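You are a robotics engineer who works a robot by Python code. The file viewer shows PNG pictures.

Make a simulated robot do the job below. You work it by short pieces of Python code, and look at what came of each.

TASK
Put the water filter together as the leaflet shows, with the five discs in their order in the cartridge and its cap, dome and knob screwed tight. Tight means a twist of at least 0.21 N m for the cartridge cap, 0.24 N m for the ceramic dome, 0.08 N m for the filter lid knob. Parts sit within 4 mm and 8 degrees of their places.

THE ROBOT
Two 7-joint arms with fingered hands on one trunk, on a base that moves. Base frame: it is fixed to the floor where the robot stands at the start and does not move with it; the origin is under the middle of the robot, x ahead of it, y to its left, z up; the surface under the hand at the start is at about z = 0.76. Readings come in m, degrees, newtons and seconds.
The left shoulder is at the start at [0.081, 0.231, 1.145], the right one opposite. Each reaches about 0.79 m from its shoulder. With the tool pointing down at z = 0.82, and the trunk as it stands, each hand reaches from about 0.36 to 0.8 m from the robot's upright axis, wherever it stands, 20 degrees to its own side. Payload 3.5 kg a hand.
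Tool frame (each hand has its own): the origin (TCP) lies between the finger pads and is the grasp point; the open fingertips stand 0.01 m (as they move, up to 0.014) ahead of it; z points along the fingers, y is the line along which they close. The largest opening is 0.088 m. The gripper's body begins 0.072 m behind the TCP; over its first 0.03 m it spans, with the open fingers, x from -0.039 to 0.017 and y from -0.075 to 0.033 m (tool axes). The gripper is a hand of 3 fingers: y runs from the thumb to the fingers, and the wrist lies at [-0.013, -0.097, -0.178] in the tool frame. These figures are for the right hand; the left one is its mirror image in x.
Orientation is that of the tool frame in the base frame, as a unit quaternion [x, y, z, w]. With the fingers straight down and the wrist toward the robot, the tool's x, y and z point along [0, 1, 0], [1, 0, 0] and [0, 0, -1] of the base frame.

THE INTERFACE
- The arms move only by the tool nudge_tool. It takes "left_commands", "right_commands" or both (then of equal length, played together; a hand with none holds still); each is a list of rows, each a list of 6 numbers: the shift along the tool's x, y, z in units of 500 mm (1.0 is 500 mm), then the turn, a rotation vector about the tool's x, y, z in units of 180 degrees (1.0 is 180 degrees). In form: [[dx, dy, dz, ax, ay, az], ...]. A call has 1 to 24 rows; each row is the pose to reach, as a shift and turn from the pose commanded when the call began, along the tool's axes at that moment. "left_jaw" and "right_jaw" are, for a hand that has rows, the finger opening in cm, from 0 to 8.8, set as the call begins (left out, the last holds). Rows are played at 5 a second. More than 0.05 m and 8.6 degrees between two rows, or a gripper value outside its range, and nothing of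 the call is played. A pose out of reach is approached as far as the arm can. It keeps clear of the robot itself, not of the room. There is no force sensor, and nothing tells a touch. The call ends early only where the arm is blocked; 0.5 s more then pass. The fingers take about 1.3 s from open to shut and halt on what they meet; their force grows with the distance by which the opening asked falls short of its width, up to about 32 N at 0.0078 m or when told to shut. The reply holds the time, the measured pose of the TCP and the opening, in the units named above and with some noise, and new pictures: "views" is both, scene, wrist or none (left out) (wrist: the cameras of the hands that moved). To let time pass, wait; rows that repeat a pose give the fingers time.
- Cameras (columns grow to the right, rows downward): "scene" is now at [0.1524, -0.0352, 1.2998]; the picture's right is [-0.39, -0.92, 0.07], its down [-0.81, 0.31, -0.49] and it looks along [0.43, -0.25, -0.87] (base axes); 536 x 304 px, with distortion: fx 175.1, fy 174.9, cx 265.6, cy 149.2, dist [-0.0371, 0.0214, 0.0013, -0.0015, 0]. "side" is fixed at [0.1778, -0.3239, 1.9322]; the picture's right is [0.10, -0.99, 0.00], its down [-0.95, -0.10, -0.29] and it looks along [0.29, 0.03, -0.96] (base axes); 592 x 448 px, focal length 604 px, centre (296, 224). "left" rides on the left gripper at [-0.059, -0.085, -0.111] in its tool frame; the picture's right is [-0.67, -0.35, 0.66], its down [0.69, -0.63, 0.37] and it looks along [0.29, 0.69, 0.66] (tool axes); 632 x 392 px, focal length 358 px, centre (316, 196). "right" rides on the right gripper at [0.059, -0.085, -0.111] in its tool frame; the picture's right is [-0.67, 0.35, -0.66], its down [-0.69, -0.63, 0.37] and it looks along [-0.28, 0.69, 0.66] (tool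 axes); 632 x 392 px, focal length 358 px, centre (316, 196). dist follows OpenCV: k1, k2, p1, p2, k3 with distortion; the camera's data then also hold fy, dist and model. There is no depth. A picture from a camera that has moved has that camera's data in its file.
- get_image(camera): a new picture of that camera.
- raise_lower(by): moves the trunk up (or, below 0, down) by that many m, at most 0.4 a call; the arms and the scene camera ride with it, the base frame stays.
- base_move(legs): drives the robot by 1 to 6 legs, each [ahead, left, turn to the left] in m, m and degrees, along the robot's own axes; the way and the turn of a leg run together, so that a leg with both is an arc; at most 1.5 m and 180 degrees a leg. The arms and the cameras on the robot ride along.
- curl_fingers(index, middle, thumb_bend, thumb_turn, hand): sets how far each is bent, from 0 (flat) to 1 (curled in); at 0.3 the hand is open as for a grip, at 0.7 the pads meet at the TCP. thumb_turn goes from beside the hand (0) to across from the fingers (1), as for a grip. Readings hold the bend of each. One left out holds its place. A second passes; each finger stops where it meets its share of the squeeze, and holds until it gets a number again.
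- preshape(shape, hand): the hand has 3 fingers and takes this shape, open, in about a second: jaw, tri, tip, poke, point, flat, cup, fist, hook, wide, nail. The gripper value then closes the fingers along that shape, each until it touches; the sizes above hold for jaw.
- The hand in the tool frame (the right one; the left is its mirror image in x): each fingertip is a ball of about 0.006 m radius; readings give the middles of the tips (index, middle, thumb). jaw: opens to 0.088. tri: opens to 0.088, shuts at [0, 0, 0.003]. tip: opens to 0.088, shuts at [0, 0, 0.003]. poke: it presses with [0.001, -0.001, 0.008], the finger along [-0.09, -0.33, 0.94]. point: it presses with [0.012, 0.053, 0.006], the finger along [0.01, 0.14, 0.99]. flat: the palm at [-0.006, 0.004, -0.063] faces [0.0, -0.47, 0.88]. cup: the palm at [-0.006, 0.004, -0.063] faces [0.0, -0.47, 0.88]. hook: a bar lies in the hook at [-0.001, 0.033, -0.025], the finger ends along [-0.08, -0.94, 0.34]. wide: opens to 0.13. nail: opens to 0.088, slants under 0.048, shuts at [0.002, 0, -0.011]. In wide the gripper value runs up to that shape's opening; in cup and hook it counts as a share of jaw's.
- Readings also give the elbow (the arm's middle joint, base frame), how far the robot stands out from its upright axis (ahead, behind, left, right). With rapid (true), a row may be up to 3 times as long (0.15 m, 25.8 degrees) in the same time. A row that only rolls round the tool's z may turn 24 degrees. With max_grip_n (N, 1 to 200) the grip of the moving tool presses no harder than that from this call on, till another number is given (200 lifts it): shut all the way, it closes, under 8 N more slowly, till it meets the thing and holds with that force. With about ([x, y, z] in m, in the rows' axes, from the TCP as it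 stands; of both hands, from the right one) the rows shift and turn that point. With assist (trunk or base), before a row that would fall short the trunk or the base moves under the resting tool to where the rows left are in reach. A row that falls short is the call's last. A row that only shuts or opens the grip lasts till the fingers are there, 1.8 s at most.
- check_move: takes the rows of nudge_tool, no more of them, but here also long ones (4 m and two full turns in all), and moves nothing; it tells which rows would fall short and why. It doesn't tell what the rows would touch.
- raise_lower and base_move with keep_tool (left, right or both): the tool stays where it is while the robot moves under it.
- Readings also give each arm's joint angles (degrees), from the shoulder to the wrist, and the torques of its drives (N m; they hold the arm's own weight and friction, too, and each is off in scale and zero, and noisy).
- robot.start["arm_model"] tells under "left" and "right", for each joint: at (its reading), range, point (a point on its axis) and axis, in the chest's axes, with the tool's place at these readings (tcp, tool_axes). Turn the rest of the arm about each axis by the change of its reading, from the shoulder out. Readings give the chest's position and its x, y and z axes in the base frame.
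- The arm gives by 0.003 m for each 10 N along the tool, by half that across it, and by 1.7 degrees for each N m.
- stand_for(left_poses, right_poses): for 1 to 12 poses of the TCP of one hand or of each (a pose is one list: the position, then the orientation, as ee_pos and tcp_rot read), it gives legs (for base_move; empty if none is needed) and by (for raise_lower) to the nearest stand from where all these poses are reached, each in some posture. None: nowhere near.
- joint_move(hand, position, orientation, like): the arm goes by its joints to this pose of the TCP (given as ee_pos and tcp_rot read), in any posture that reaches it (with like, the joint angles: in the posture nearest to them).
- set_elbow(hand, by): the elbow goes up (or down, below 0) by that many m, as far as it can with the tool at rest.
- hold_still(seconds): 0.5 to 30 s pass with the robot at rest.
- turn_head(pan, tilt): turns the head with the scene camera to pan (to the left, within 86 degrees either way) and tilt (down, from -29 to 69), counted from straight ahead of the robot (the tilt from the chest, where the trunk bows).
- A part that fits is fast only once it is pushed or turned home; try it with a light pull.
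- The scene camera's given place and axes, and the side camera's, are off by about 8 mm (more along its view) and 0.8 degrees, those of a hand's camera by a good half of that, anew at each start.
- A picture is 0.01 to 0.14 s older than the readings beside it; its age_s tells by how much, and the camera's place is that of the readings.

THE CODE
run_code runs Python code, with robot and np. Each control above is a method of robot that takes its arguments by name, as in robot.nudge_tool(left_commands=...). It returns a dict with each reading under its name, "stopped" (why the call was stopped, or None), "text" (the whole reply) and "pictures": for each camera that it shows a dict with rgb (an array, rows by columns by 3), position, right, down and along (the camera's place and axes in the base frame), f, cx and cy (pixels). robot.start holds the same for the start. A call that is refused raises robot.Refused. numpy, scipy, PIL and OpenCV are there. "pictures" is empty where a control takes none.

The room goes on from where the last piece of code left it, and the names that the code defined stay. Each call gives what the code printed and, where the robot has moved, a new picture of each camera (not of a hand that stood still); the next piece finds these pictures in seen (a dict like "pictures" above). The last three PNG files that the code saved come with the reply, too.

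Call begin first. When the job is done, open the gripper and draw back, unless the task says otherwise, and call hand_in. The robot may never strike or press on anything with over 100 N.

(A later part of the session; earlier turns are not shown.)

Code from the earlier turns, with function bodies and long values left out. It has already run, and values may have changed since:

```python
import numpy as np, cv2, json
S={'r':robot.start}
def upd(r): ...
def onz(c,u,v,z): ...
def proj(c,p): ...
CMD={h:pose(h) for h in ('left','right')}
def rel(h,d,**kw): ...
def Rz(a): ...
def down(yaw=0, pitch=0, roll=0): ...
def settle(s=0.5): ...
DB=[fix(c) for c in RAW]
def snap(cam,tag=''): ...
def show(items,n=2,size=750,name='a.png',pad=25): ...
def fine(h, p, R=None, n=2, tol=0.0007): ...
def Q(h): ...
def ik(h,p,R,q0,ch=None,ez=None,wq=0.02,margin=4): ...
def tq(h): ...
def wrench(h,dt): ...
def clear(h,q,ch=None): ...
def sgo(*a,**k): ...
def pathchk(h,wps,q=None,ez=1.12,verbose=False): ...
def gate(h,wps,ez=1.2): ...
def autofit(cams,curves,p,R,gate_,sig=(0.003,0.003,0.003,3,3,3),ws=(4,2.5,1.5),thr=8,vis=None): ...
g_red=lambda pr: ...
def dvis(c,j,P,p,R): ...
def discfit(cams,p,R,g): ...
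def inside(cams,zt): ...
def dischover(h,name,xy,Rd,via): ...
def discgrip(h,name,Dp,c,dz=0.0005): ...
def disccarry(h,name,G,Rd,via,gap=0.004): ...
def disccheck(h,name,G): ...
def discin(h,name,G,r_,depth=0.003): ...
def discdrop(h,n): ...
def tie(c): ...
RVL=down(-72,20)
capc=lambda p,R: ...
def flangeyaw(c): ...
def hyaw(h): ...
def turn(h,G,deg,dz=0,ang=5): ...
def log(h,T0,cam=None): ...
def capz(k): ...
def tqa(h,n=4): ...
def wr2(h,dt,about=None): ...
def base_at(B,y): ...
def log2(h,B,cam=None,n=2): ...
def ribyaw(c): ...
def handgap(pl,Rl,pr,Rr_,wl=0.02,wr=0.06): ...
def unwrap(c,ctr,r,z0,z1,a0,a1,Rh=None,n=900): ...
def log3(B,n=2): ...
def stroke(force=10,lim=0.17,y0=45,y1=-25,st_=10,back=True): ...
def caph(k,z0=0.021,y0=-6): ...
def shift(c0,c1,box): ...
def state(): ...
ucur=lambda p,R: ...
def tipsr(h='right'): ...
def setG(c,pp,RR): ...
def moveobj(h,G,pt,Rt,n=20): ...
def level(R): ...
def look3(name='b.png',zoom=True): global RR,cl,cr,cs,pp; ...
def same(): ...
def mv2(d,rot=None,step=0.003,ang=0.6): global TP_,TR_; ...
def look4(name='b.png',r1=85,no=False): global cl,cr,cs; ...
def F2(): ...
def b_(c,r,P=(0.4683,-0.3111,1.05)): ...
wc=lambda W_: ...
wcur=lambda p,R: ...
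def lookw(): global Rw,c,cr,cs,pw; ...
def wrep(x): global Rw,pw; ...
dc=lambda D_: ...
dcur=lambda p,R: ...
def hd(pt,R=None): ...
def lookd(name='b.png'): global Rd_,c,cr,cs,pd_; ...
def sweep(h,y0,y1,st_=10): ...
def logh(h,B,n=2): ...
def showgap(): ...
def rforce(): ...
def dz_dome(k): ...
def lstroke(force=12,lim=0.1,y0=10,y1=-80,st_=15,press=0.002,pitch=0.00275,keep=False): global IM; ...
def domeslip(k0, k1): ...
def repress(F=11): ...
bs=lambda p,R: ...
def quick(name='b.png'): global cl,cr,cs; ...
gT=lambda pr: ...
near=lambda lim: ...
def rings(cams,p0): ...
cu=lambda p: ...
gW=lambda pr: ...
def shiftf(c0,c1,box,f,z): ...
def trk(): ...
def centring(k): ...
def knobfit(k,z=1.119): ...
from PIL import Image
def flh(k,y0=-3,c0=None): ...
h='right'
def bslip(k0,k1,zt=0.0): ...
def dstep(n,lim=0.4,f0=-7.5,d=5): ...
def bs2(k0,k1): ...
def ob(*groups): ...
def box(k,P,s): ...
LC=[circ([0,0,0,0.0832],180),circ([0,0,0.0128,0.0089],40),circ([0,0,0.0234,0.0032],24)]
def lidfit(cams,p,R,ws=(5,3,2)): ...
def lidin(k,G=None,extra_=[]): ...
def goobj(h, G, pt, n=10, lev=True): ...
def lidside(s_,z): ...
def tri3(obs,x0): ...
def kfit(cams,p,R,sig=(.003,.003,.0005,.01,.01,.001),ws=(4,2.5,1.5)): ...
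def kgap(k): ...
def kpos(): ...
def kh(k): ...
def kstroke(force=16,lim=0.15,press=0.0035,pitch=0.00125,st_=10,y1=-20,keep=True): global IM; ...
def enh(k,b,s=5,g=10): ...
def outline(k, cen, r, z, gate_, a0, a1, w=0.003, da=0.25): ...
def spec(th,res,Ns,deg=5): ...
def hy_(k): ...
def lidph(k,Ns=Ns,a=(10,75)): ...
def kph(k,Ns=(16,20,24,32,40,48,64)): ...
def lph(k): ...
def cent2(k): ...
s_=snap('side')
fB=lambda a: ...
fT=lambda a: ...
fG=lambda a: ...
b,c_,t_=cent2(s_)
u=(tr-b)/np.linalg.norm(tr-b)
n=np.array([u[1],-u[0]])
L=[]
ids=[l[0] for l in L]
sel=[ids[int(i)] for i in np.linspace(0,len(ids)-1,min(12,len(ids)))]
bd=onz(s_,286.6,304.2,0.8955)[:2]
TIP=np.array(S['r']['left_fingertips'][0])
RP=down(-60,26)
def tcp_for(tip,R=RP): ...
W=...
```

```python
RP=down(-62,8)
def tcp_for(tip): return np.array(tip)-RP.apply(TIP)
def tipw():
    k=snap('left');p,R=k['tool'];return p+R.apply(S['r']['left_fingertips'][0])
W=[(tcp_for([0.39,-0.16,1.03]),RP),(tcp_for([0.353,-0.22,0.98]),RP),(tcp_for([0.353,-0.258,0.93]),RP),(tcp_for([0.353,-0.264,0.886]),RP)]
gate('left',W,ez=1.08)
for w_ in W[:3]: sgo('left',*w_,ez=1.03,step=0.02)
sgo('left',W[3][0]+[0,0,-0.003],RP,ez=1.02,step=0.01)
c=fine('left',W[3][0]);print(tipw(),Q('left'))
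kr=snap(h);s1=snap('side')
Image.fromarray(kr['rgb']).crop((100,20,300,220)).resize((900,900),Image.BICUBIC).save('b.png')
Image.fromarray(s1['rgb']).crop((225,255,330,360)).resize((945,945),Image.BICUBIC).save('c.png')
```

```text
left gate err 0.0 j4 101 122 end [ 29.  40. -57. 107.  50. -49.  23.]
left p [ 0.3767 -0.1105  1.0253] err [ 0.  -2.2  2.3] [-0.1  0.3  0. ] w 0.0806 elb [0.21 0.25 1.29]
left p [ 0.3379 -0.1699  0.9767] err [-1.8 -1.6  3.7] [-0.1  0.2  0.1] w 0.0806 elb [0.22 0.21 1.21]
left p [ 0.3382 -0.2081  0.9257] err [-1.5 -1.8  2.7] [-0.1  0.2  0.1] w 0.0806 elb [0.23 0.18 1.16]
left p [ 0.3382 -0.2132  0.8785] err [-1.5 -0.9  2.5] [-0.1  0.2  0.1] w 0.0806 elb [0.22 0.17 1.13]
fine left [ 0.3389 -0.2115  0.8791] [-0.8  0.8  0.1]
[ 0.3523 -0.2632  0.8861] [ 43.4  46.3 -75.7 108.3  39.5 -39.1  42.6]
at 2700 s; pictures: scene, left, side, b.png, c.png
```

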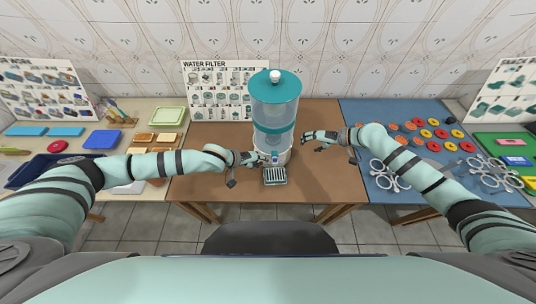

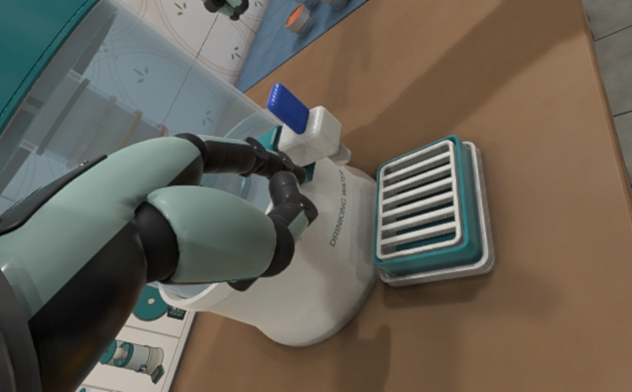

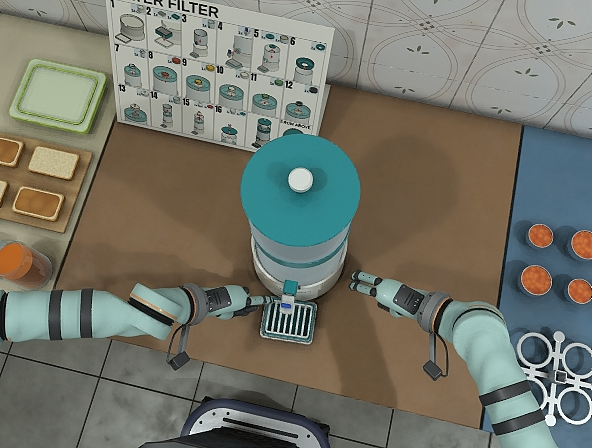

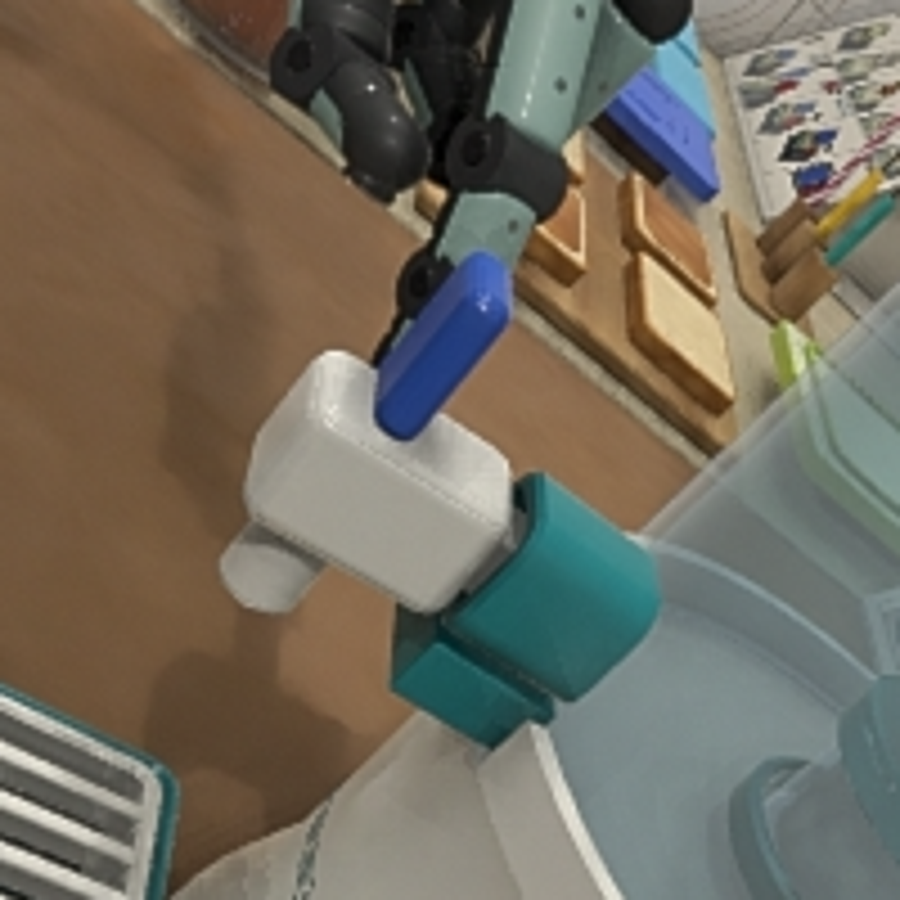

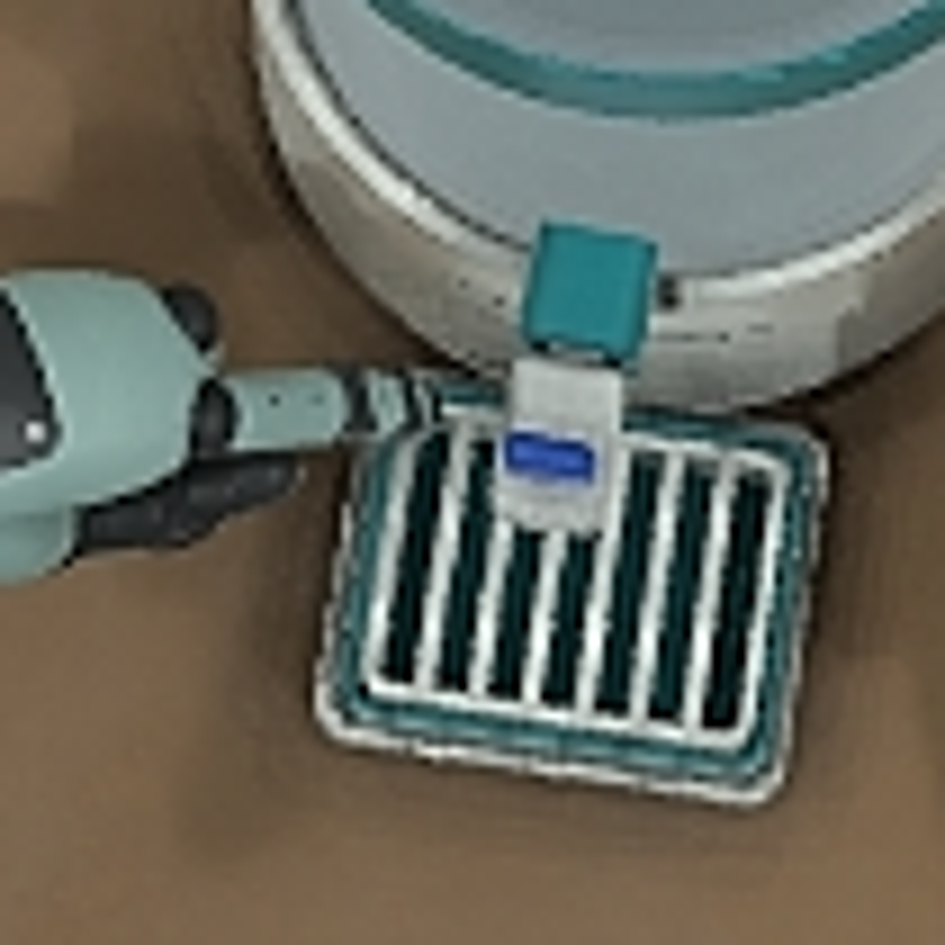

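```python
S0=s_
def trk2():
    k=snap('side');a=shiftf(S0,k,(279,301,294,311),fB,0.917);b2=shiftf(S0,k,(282,278,301,292),fT,0.9);c2=shiftf(S0,k,(275,322,320,346),fG,0.775);return a,b2,c2,k
rel('left',[0.002,-0.007,0],step=0.002,quiet=True);TL=tq('left')
for i in range(16):
    rel('left',[0,-0.001,0],quiet=True);w=wrench('left',tq('left')-TL)[:3];a,b2,c2,k=trk2()
    print(tipw().round(4),w.round(1),'lever',a,'socket',b2,'tray',c2)
    if a[1]<-4.0 or b2[1]<-1.6 or np.linalg.norm(c2)>0.8 or w[1]>5: break
kr=snap(h)
Image.fromarray(kr['rgb']).crop((100,20,300,220)).resize((900,900),Image.BICUBIC).save('b.png')
Image.fromarray(k['rgb']).crop((225,255,330,360)).resize((945,945),Image.BICUBIC).save('c.png')
```

```text
[ 0.3544 -0.2724  0.8864] [-4.1  1.8  3.8] lever [0. 0.] socket [0. 0.] tray [0. 0.]
[ 0.355  -0.273   0.8873] [-1.8  0.2  1.5] lever [ 0.  -0.2] socket [0. 0.] tray [0. 0.]
[ 0.3544 -0.2747  0.8875] [-2.7  1.5  1.4] lever [0. 0.] socket [ 0.  -0.2] tray [0. 0.]
[ 0.3549 -0.2745  0.8874] [-2.6  0.9  1.9] lever [0. 0.] socket [ 0.  -0.2] tray [0. 0.]
[ 0.3559 -0.2758  0.8875] [-4.3  2.9  3.6] lever [-0.1 -0.9] socket [ 0.  -0.2] tray [0. 0.]
[ 0.3563 -0.2754  0.8882] [-3.3  2.   3.8] lever [-0.3 -1.5] socket [ 0.  -0.2] tray [0. 0.]
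[ 0.3564 -0.2758  0.8877] [-1.7  1.5  2.8] lever [-0.4 -2.4] socket [ 0.  -0.2] tray [0. 0.]
[ 0.3544 -0.2759  0.8863] [-1.9  2.9  2.9] lever [-0.6 -2.4] socket [ 0.  -0.2] tray [0. 0.]
[ 0.3554 -0.2774  0.8849] [-3.   4.4  3.6] lever [-0.6 -2.8] socket [ 0.  -0.4] tray [0. 0.]
[ 0.3544 -0.2775  0.8865] [-3.6  3.4  2.2] lever [-0.7 -4.1] socket [-0.3 -1.5] tray [0. 0.]
at 2707 s; pictures: scene, left, side, b.png, c.png
```

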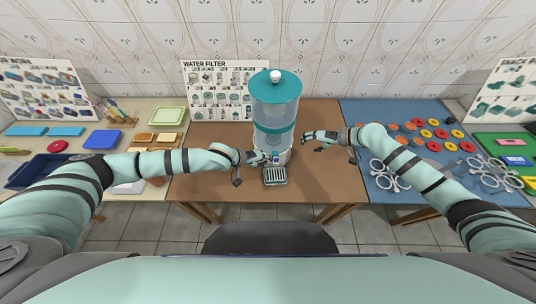

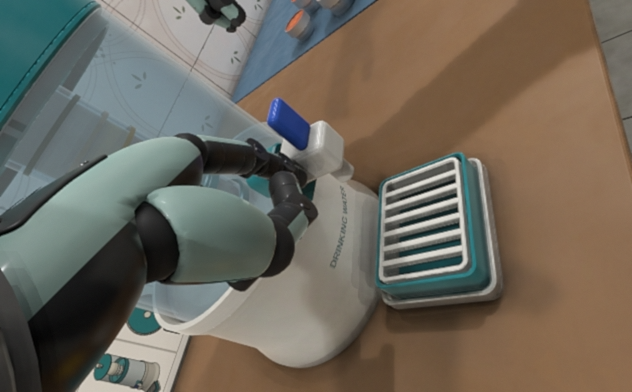

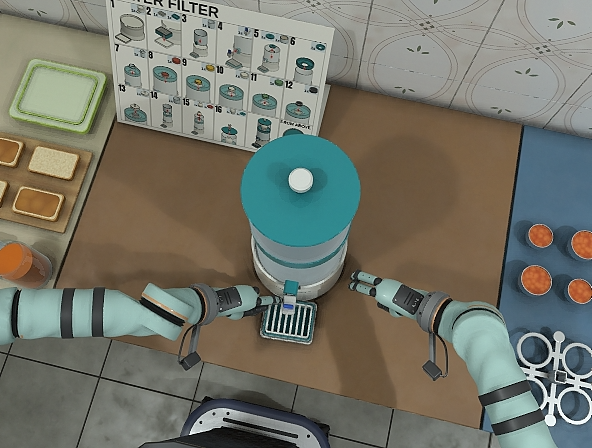

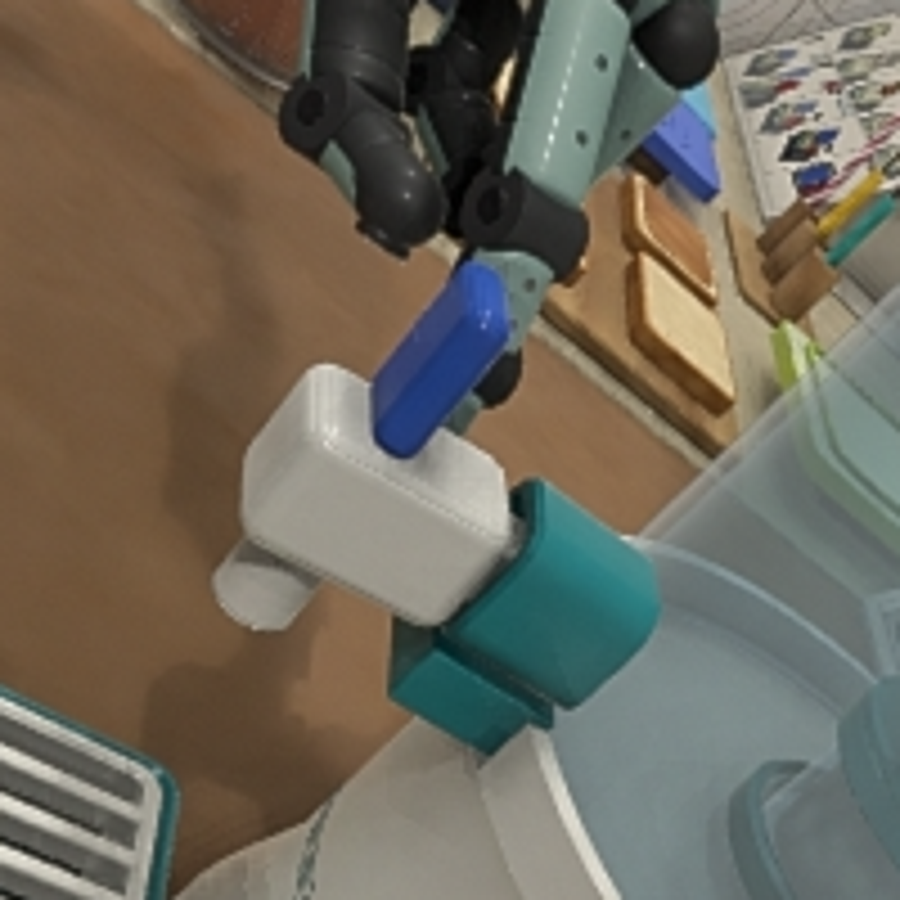

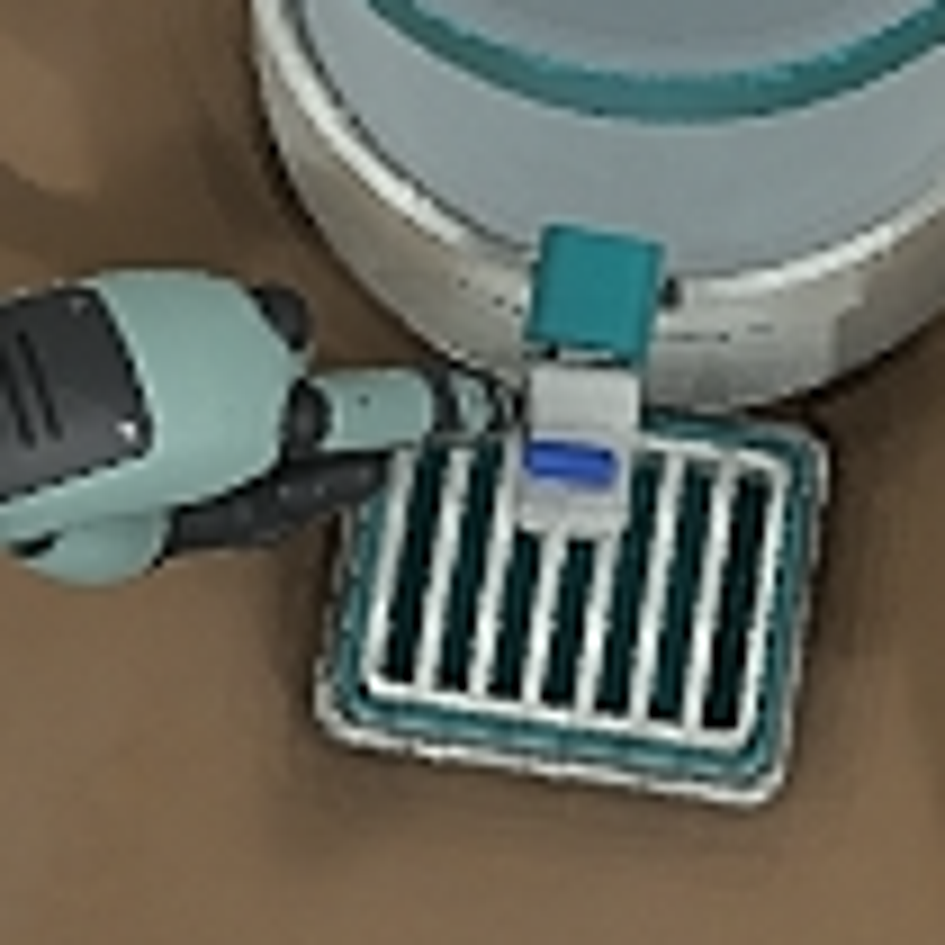

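```python
rel('left',[0,0.012,0],step=0.003,quiet=True)
OFF=CMD['left'][0]-tcp_for(tipw());print(OFF)
W=[(tcp_for([0.318,-0.266,0.885])+OFF,RP),(tcp_for([0.318,-0.2945,0.885])+OFF,RP)]
gate('left',W,ez=1.1)
for w_ in W: sgo('left',*w_,ez=1.02,step=0.008)
c=fine('left',tcp_for([0.321,-0.2945,0.885]));print(tipw(),Q('left'))
a0,b0_,c0_,k=trk2();print(a0,b0_,c0_)
kr=snap(h)
Image.fromarray(kr['rgb']).crop((100,20,300,220)).resize((900,900),Image.BICUBIC).save('b.png')
Image.fromarray(k['rgb']).crop((225,255,330,360)).resize((945,945),Image.BICUBIC).save('c.png')
```

```text
[ 0.0016  0.0021 -0.0048]
left gate err 0.0 j4 110 113 end [ 38.  40. -73. 110.  35. -47.  45.]
left p [ 0.3045 -0.2138  0.8775] err [-1.8 -1.7  4.3] [-0.2  0.1  0.1] w 0.0 elb [0.2  0.17 1.12]
left p [ 0.3034 -0.2447  0.8768] err [-2.9 -4.1  3.6] [-0.1  0.2  0.1] w 0.0 elb [0.21 0.14 1.1 ]
fine left [ 0.3078 -0.2429  0.8773] [ 0.1 -0.1 -0.7]
[ 0.3214 -0.2953  0.8844] [ 40.3  40.9 -74.7 111.   34.9 -47.3  48.5]
[-1.  -4.9] [-0.7 -1.8] [0. 0.]
at 2713 s; pictures: scene, left, side, b.png, c.png
```

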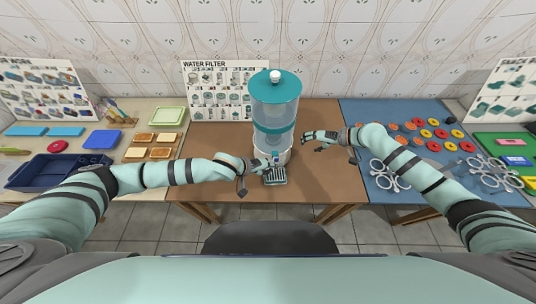

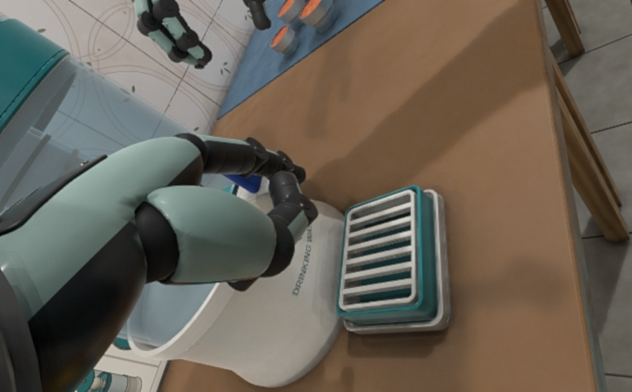

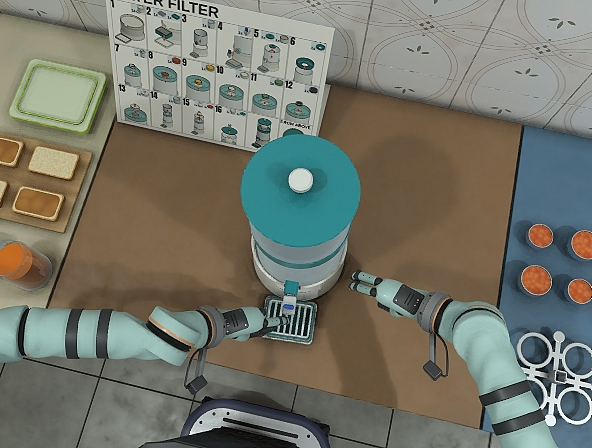

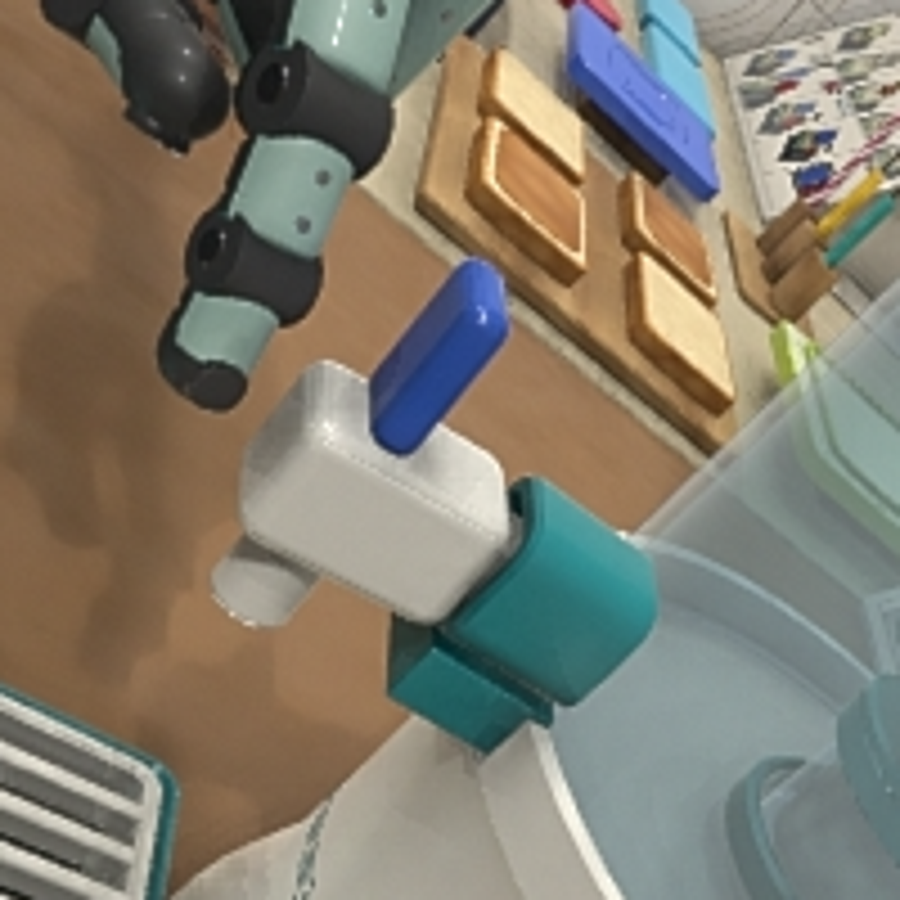

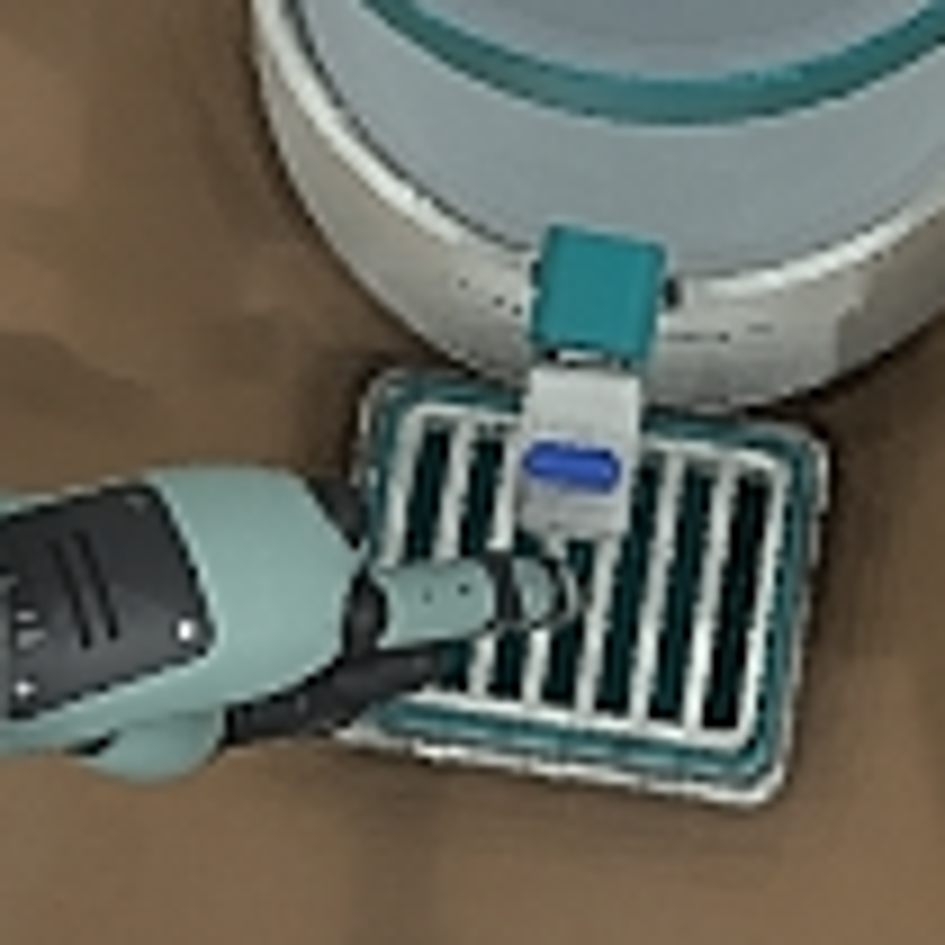

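```python
rel('left',[0.002,-0.001,0],step=0.002,quiet=True);TL=tq('left')
for i in range(14):
    rel('left',[0.001,-0.00005,0],quiet=True);w=wrench('left',tq('left')-TL)[:3];a,b2,c2,k=trk2()
    print(tipw().round(4),w.round(1),'lever',a,'socket',b2,'tray',c2)
    if b2[0]>0.3 or np.linalg.norm(c2)>0.5 or w[0]<-6: break
kr=snap(h)
Image.fromarray(kr['rgb']).crop((100,20,300,220)).resize((900,900),Image.BICUBIC).save('b.png')
Image.fromarray(k['rgb']).crop((225,255,330,360)).resize((945,945),Image.BICUBIC).save('c.png')
```

```text
[ 0.323  -0.2959  0.8848] [-1.4  1.6  2.4] lever [-1.  -4.9] socket [-0.7 -1.8] tray [0. 0.]
[ 0.3259 -0.2954  0.8842] [-0.9  1.3  1.3] lever [-1.  -4.9] socket [-0.7 -1.8] tray [0. 0.]
[ 0.3254 -0.2959  0.8851] [-1.5  1.4  1.4] lever [-1.  -4.9] socket [-0.7 -1.8] tray [0. 0.]
[ 0.3279 -0.2963  0.8843] [-2.5  2.8  2.6] lever [-0.6 -4.7] socket [-0.7 -1.8] tray [0. 0.]
[ 0.3284 -0.2961  0.8846] [-3.   1.6  4.1] lever [-0.6 -4.5] socket [-0.7 -1.8] tray [0. 0.]
[ 0.3293 -0.2951  0.8855] [-3.6  1.5  3.3] lever [ 0.5 -4.8] socket [-0.7 -2. ] tray [0. 0.]
[ 0.33   -0.2951  0.8857] [-4.6  2.6  3.2] lever [ 2.3 -4. ] socket [-0.5 -2. ] tray [0. 0.]
[ 0.3305 -0.2934  0.8854] [-4.6  1.8  3.1] lever [ 2.7 -3.7] socket [-0.7 -1.8] tray [0. 0.]
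[ 0.3311 -0.295   0.8845] [-6.2  4.7  5.4] lever [ 2.9 -3.7] socket [-0.5 -2. ] tray [0. 0.]
at 2718 s; pictures: scene, left, side, b.png, c.png
```

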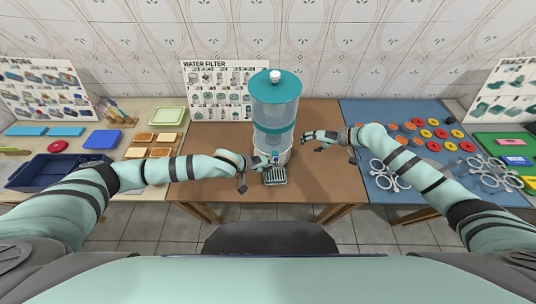

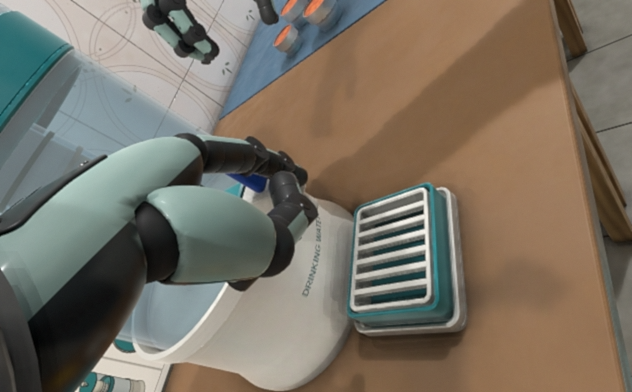

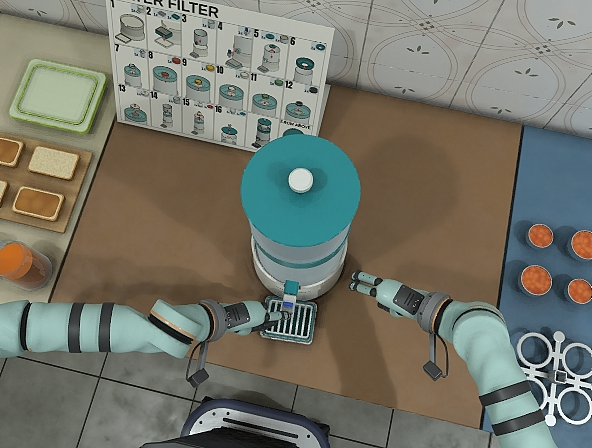

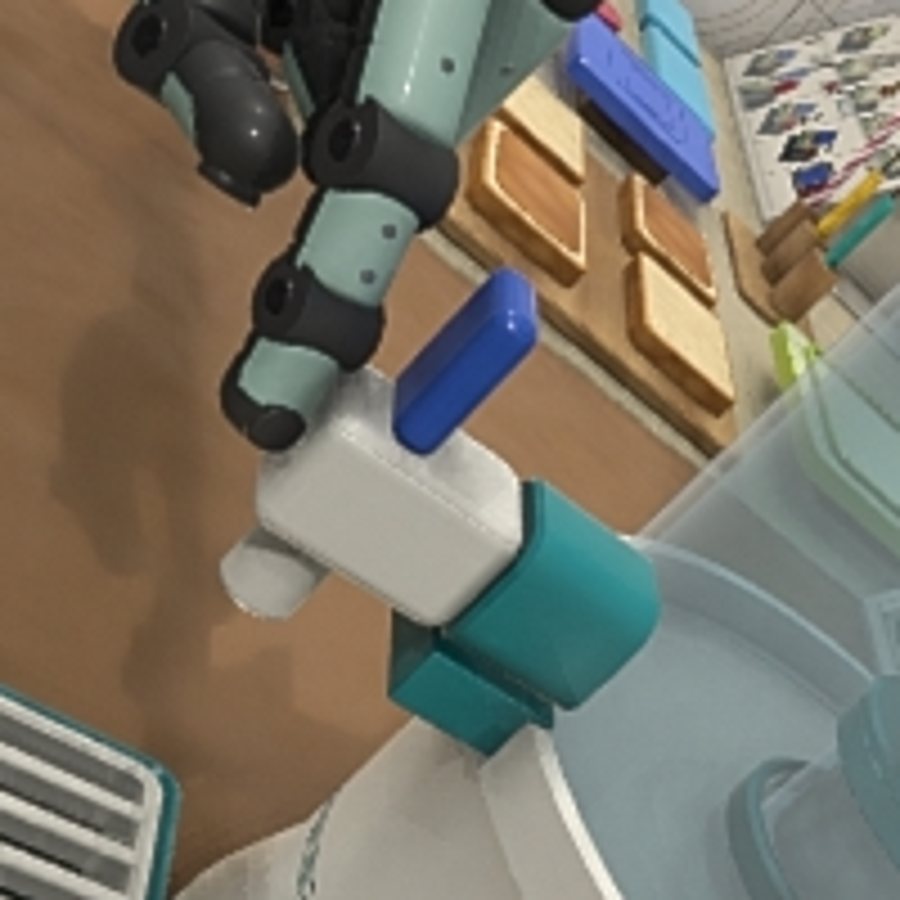

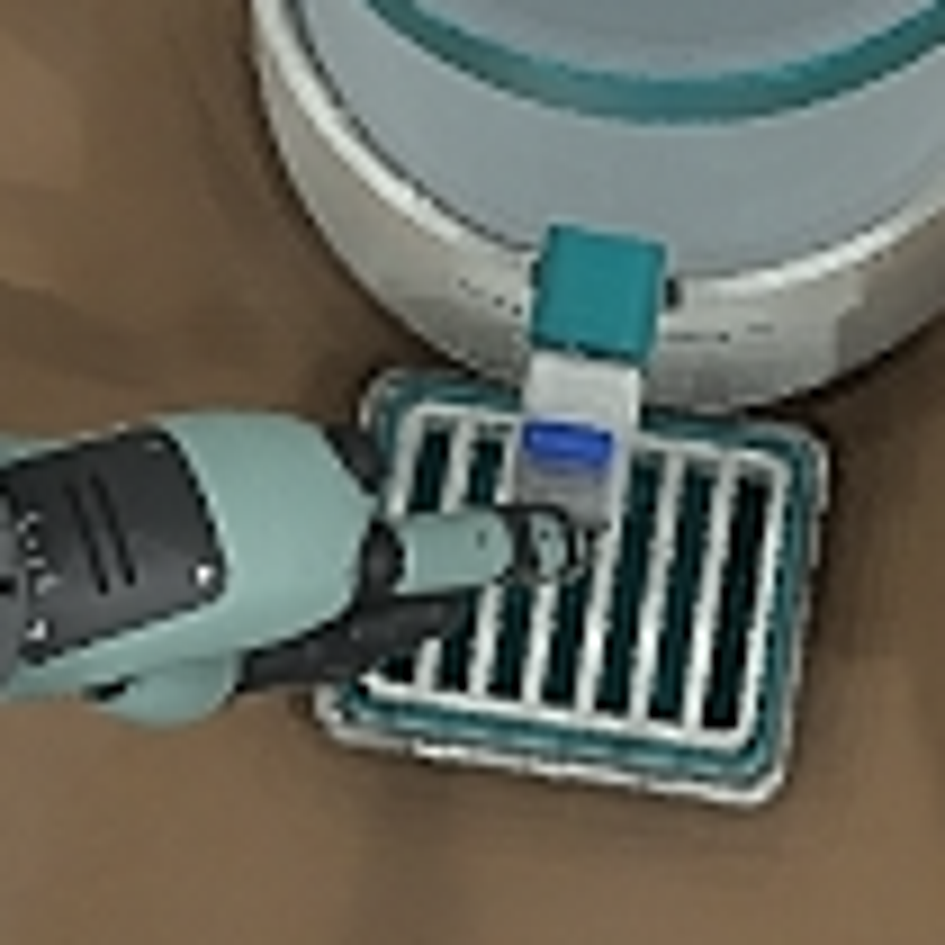

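```python
for i in range(5):
    rel('left',[-0.0012,0,0],quiet=True);print(trk2()[:3])
rel('left',[-0.008,0,0],step=0.003,quiet=True)
W=[(tcp_for([0.315,-0.25,0.93]),RP),(tcp_for([0.35,-0.17,1.02]),RP)]
gate('left',W,ez=1.1)
for w_ in W: sgo('left',*w_,ez=1.03,step=0.02)
print(trk2()[:3]);settle(30);a,b2,c2,k=trk2();print(a,b2,c2);cent2(k)
kr=snap(h)
Image.fromarray(kr['rgb']).crop((100,20,300,220)).resize((900,900),Image.BICUBIC).save('b.png')
Image.fromarray(k['rgb']).crop((225,255,330,360)).resize((945,945),Image.BICUBIC).save('c.png')
```

```text
(array([ 2.9, -3.9]), array([-0.5, -2. ]), array([0., 0.]))
(array([ 2.9, -3.9]), array([-0.5, -2. ]), array([0., 0.]))
(array([ 2.9, -3.9]), array([-0.5, -2. ]), array([0., 0.]))
(array([ 2.4, -4.8]), array([-0.5, -2. ]), array([0., 0.]))
(array([ 0.1, -3.4]), array([-0.5, -1.8]), array([0., 0.]))
left gate err 0.0 j4 116 128 end [ 19.  51. -27. 128.  79. -74.  19.]
left p [ 0.3012 -0.1968  0.9275] err [-0.5  1.5  4.5] [-0.1  0.2  0.2] w 0.0806 elb [0.21 0.19 1.15]
left p [ 0.3338 -0.1201  1.0178] err [-2.9 -1.8  4.8] [-0.1  0.3  0.2] w 0.0806 elb [0.2  0.25 1.27]
(array([ 0.1, -3.1]), array([-0.7, -1.8]), array([0., 0.]))
[ 0.1 -3.4] [-0.5 -1.8] [0. 0.]
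base [ 0.4722 -0.3018] collar-base [-2.1  0.2] lid-base [-1.7  1.8]
at 2756 s; pictures: scene, left, side, b.png, c.png
```

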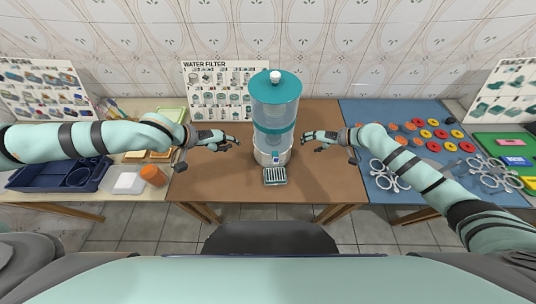

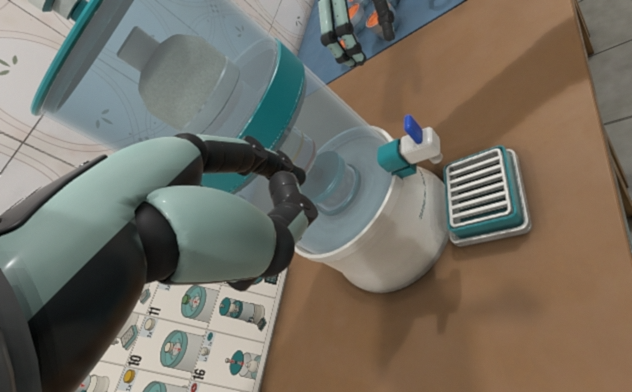

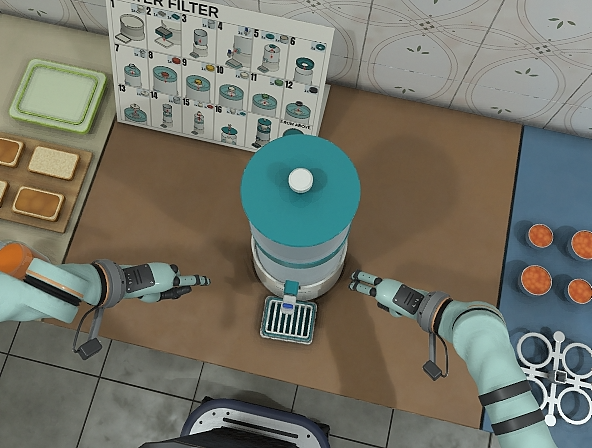

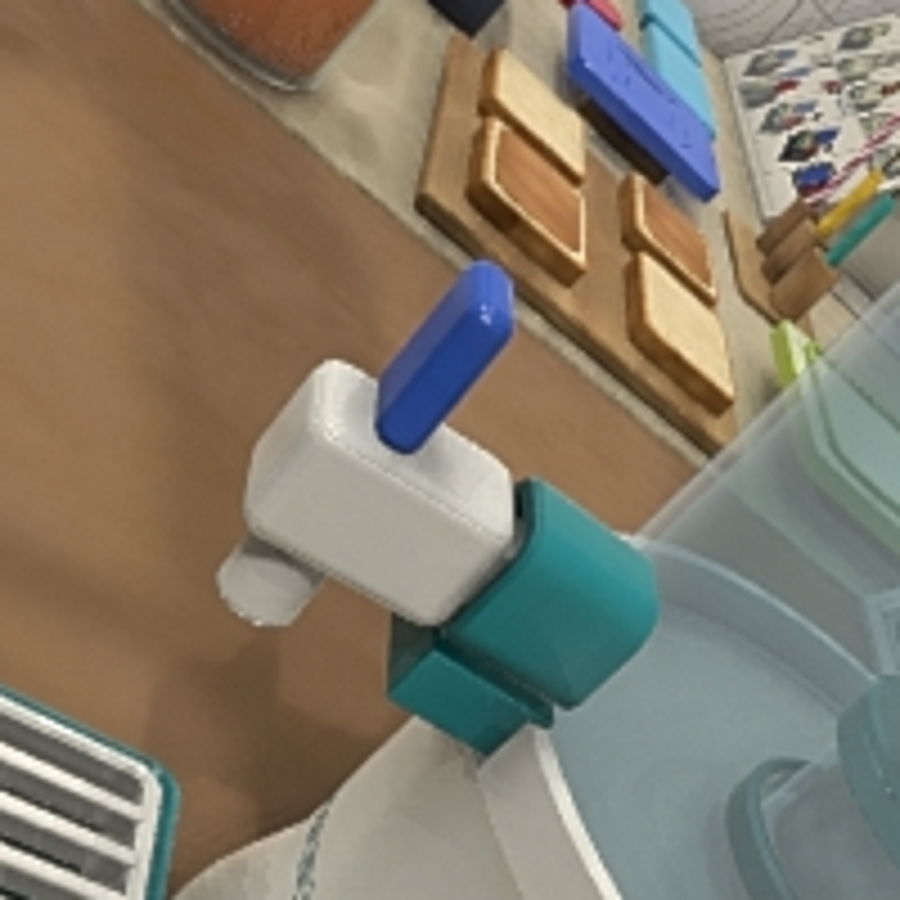

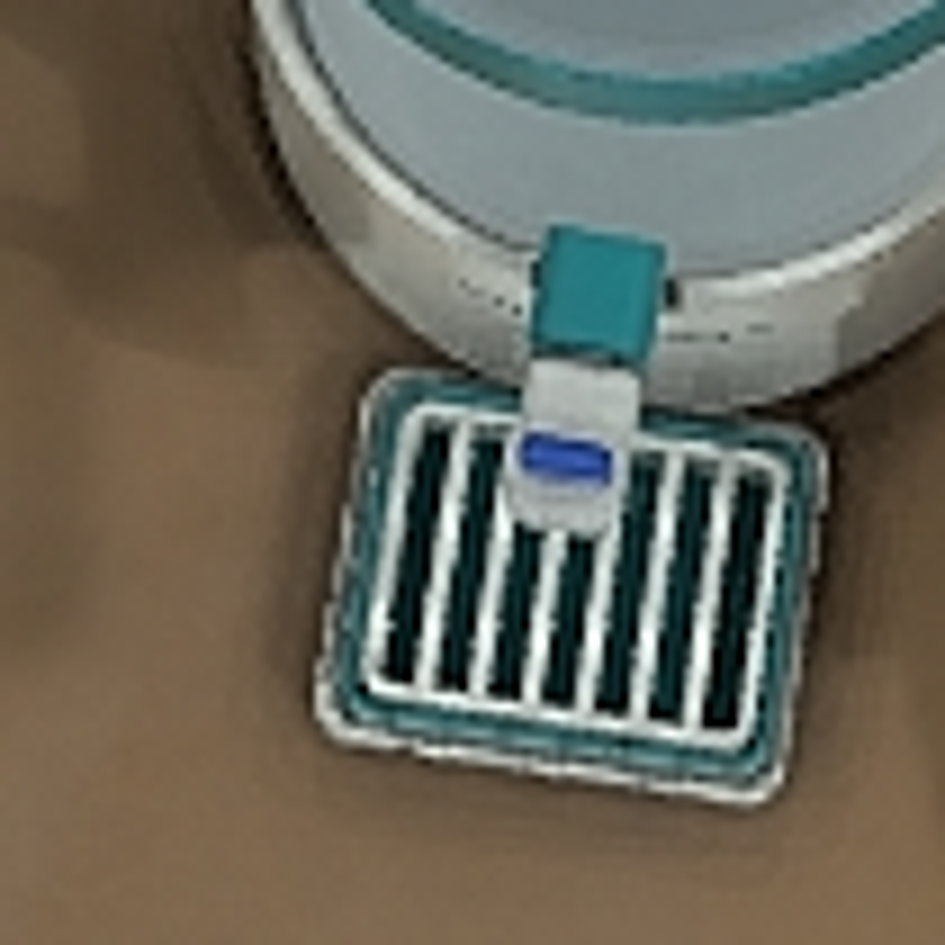

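```python
r=upd(robot.preshape(shape='jaw',hand='left'))
W=[(np.array([0.43,-0.10,1.10]),down(-68,15)),(np.array([0.47,-0.105,1.17]),RVL)]
gate('left',W,ez=1.2)
for w_ in W: sgo('left',*w_,ez=1.1,jaw=8.8)
gate(h,[(np.array([0.43,-0.53,0.97]),down(62,35))],ez=1.1)
sgo(h,np.array([0.43,-0.53,0.97]),down(62,35),ez=1.05,jaw=8.8);settle()
kl=snap('left');kr=snap(h);ks=snap('side')
DC=np.array([0.4695,-0.3015]);print('flange',flh(kl,y0=-1)[:3])
rings([kl,kr,ks],DC)
q=autofit([kl,ks],[LC[0]],np.r_[DC,1.142],Rz(0),gT,sig=(.004,.004,.003,2,2,.0001),ws=(6,4,2.5),thr=8);print('lid',q[0],q[1].apply([0,0,1]),q[3],q[4])
Image.fromarray(kr['rgb']).crop((0,0,400,392)).resize((1200,1176),Image.BICUBIC).save('b.png')
Image.fromarray(kl['rgb']).crop((302,30,632,392)).resize((990,1086),Image.BICUBIC).save('c.png')
```

```text
left gate err 0.0 j4 99 125 end [ 47.  57. -25.  99. 119. -72.  -9.]
left p [ 0.4283 -0.1022  1.1057] err [-1.7 -2.2  5.7] [ 0.3 -0.2 -0.1] w 0.0816 elb [0.21 0.25 1.31]
left p [ 0.4691 -0.1053  1.1744] err [-0.9 -0.3  4.4] [ 0.1 -0.  -0.2] w 0.0816 elb [0.22 0.23 1.31]
right gate err 0.0 j4 67 88 end [ 28.  44. -20.  67. 143. -75. -65.]
right p [ 0.4284 -0.5327  0.9684] err [-1.6 -2.7 -1.6] [-0.1  0.1  0.1] w 0.0806 elb [ 0.07 -0.67  1.1 ]
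flange (-0.9, array([ 0.4679, -0.3017,  1.0088]), [4, 15, 10])
collar bottom [ 0.4697 -0.3022  1.0012] [-0.0031 -0.0071  1.    ] [50, 40, 20] 0.19
lid [ 0.4697 -0.3001  1.1421] [-0.0007  0.0181  0.9998] [164, 180] 0.38
at 2765 s; pictures: scene, right, left, side, b.png, c.png
```

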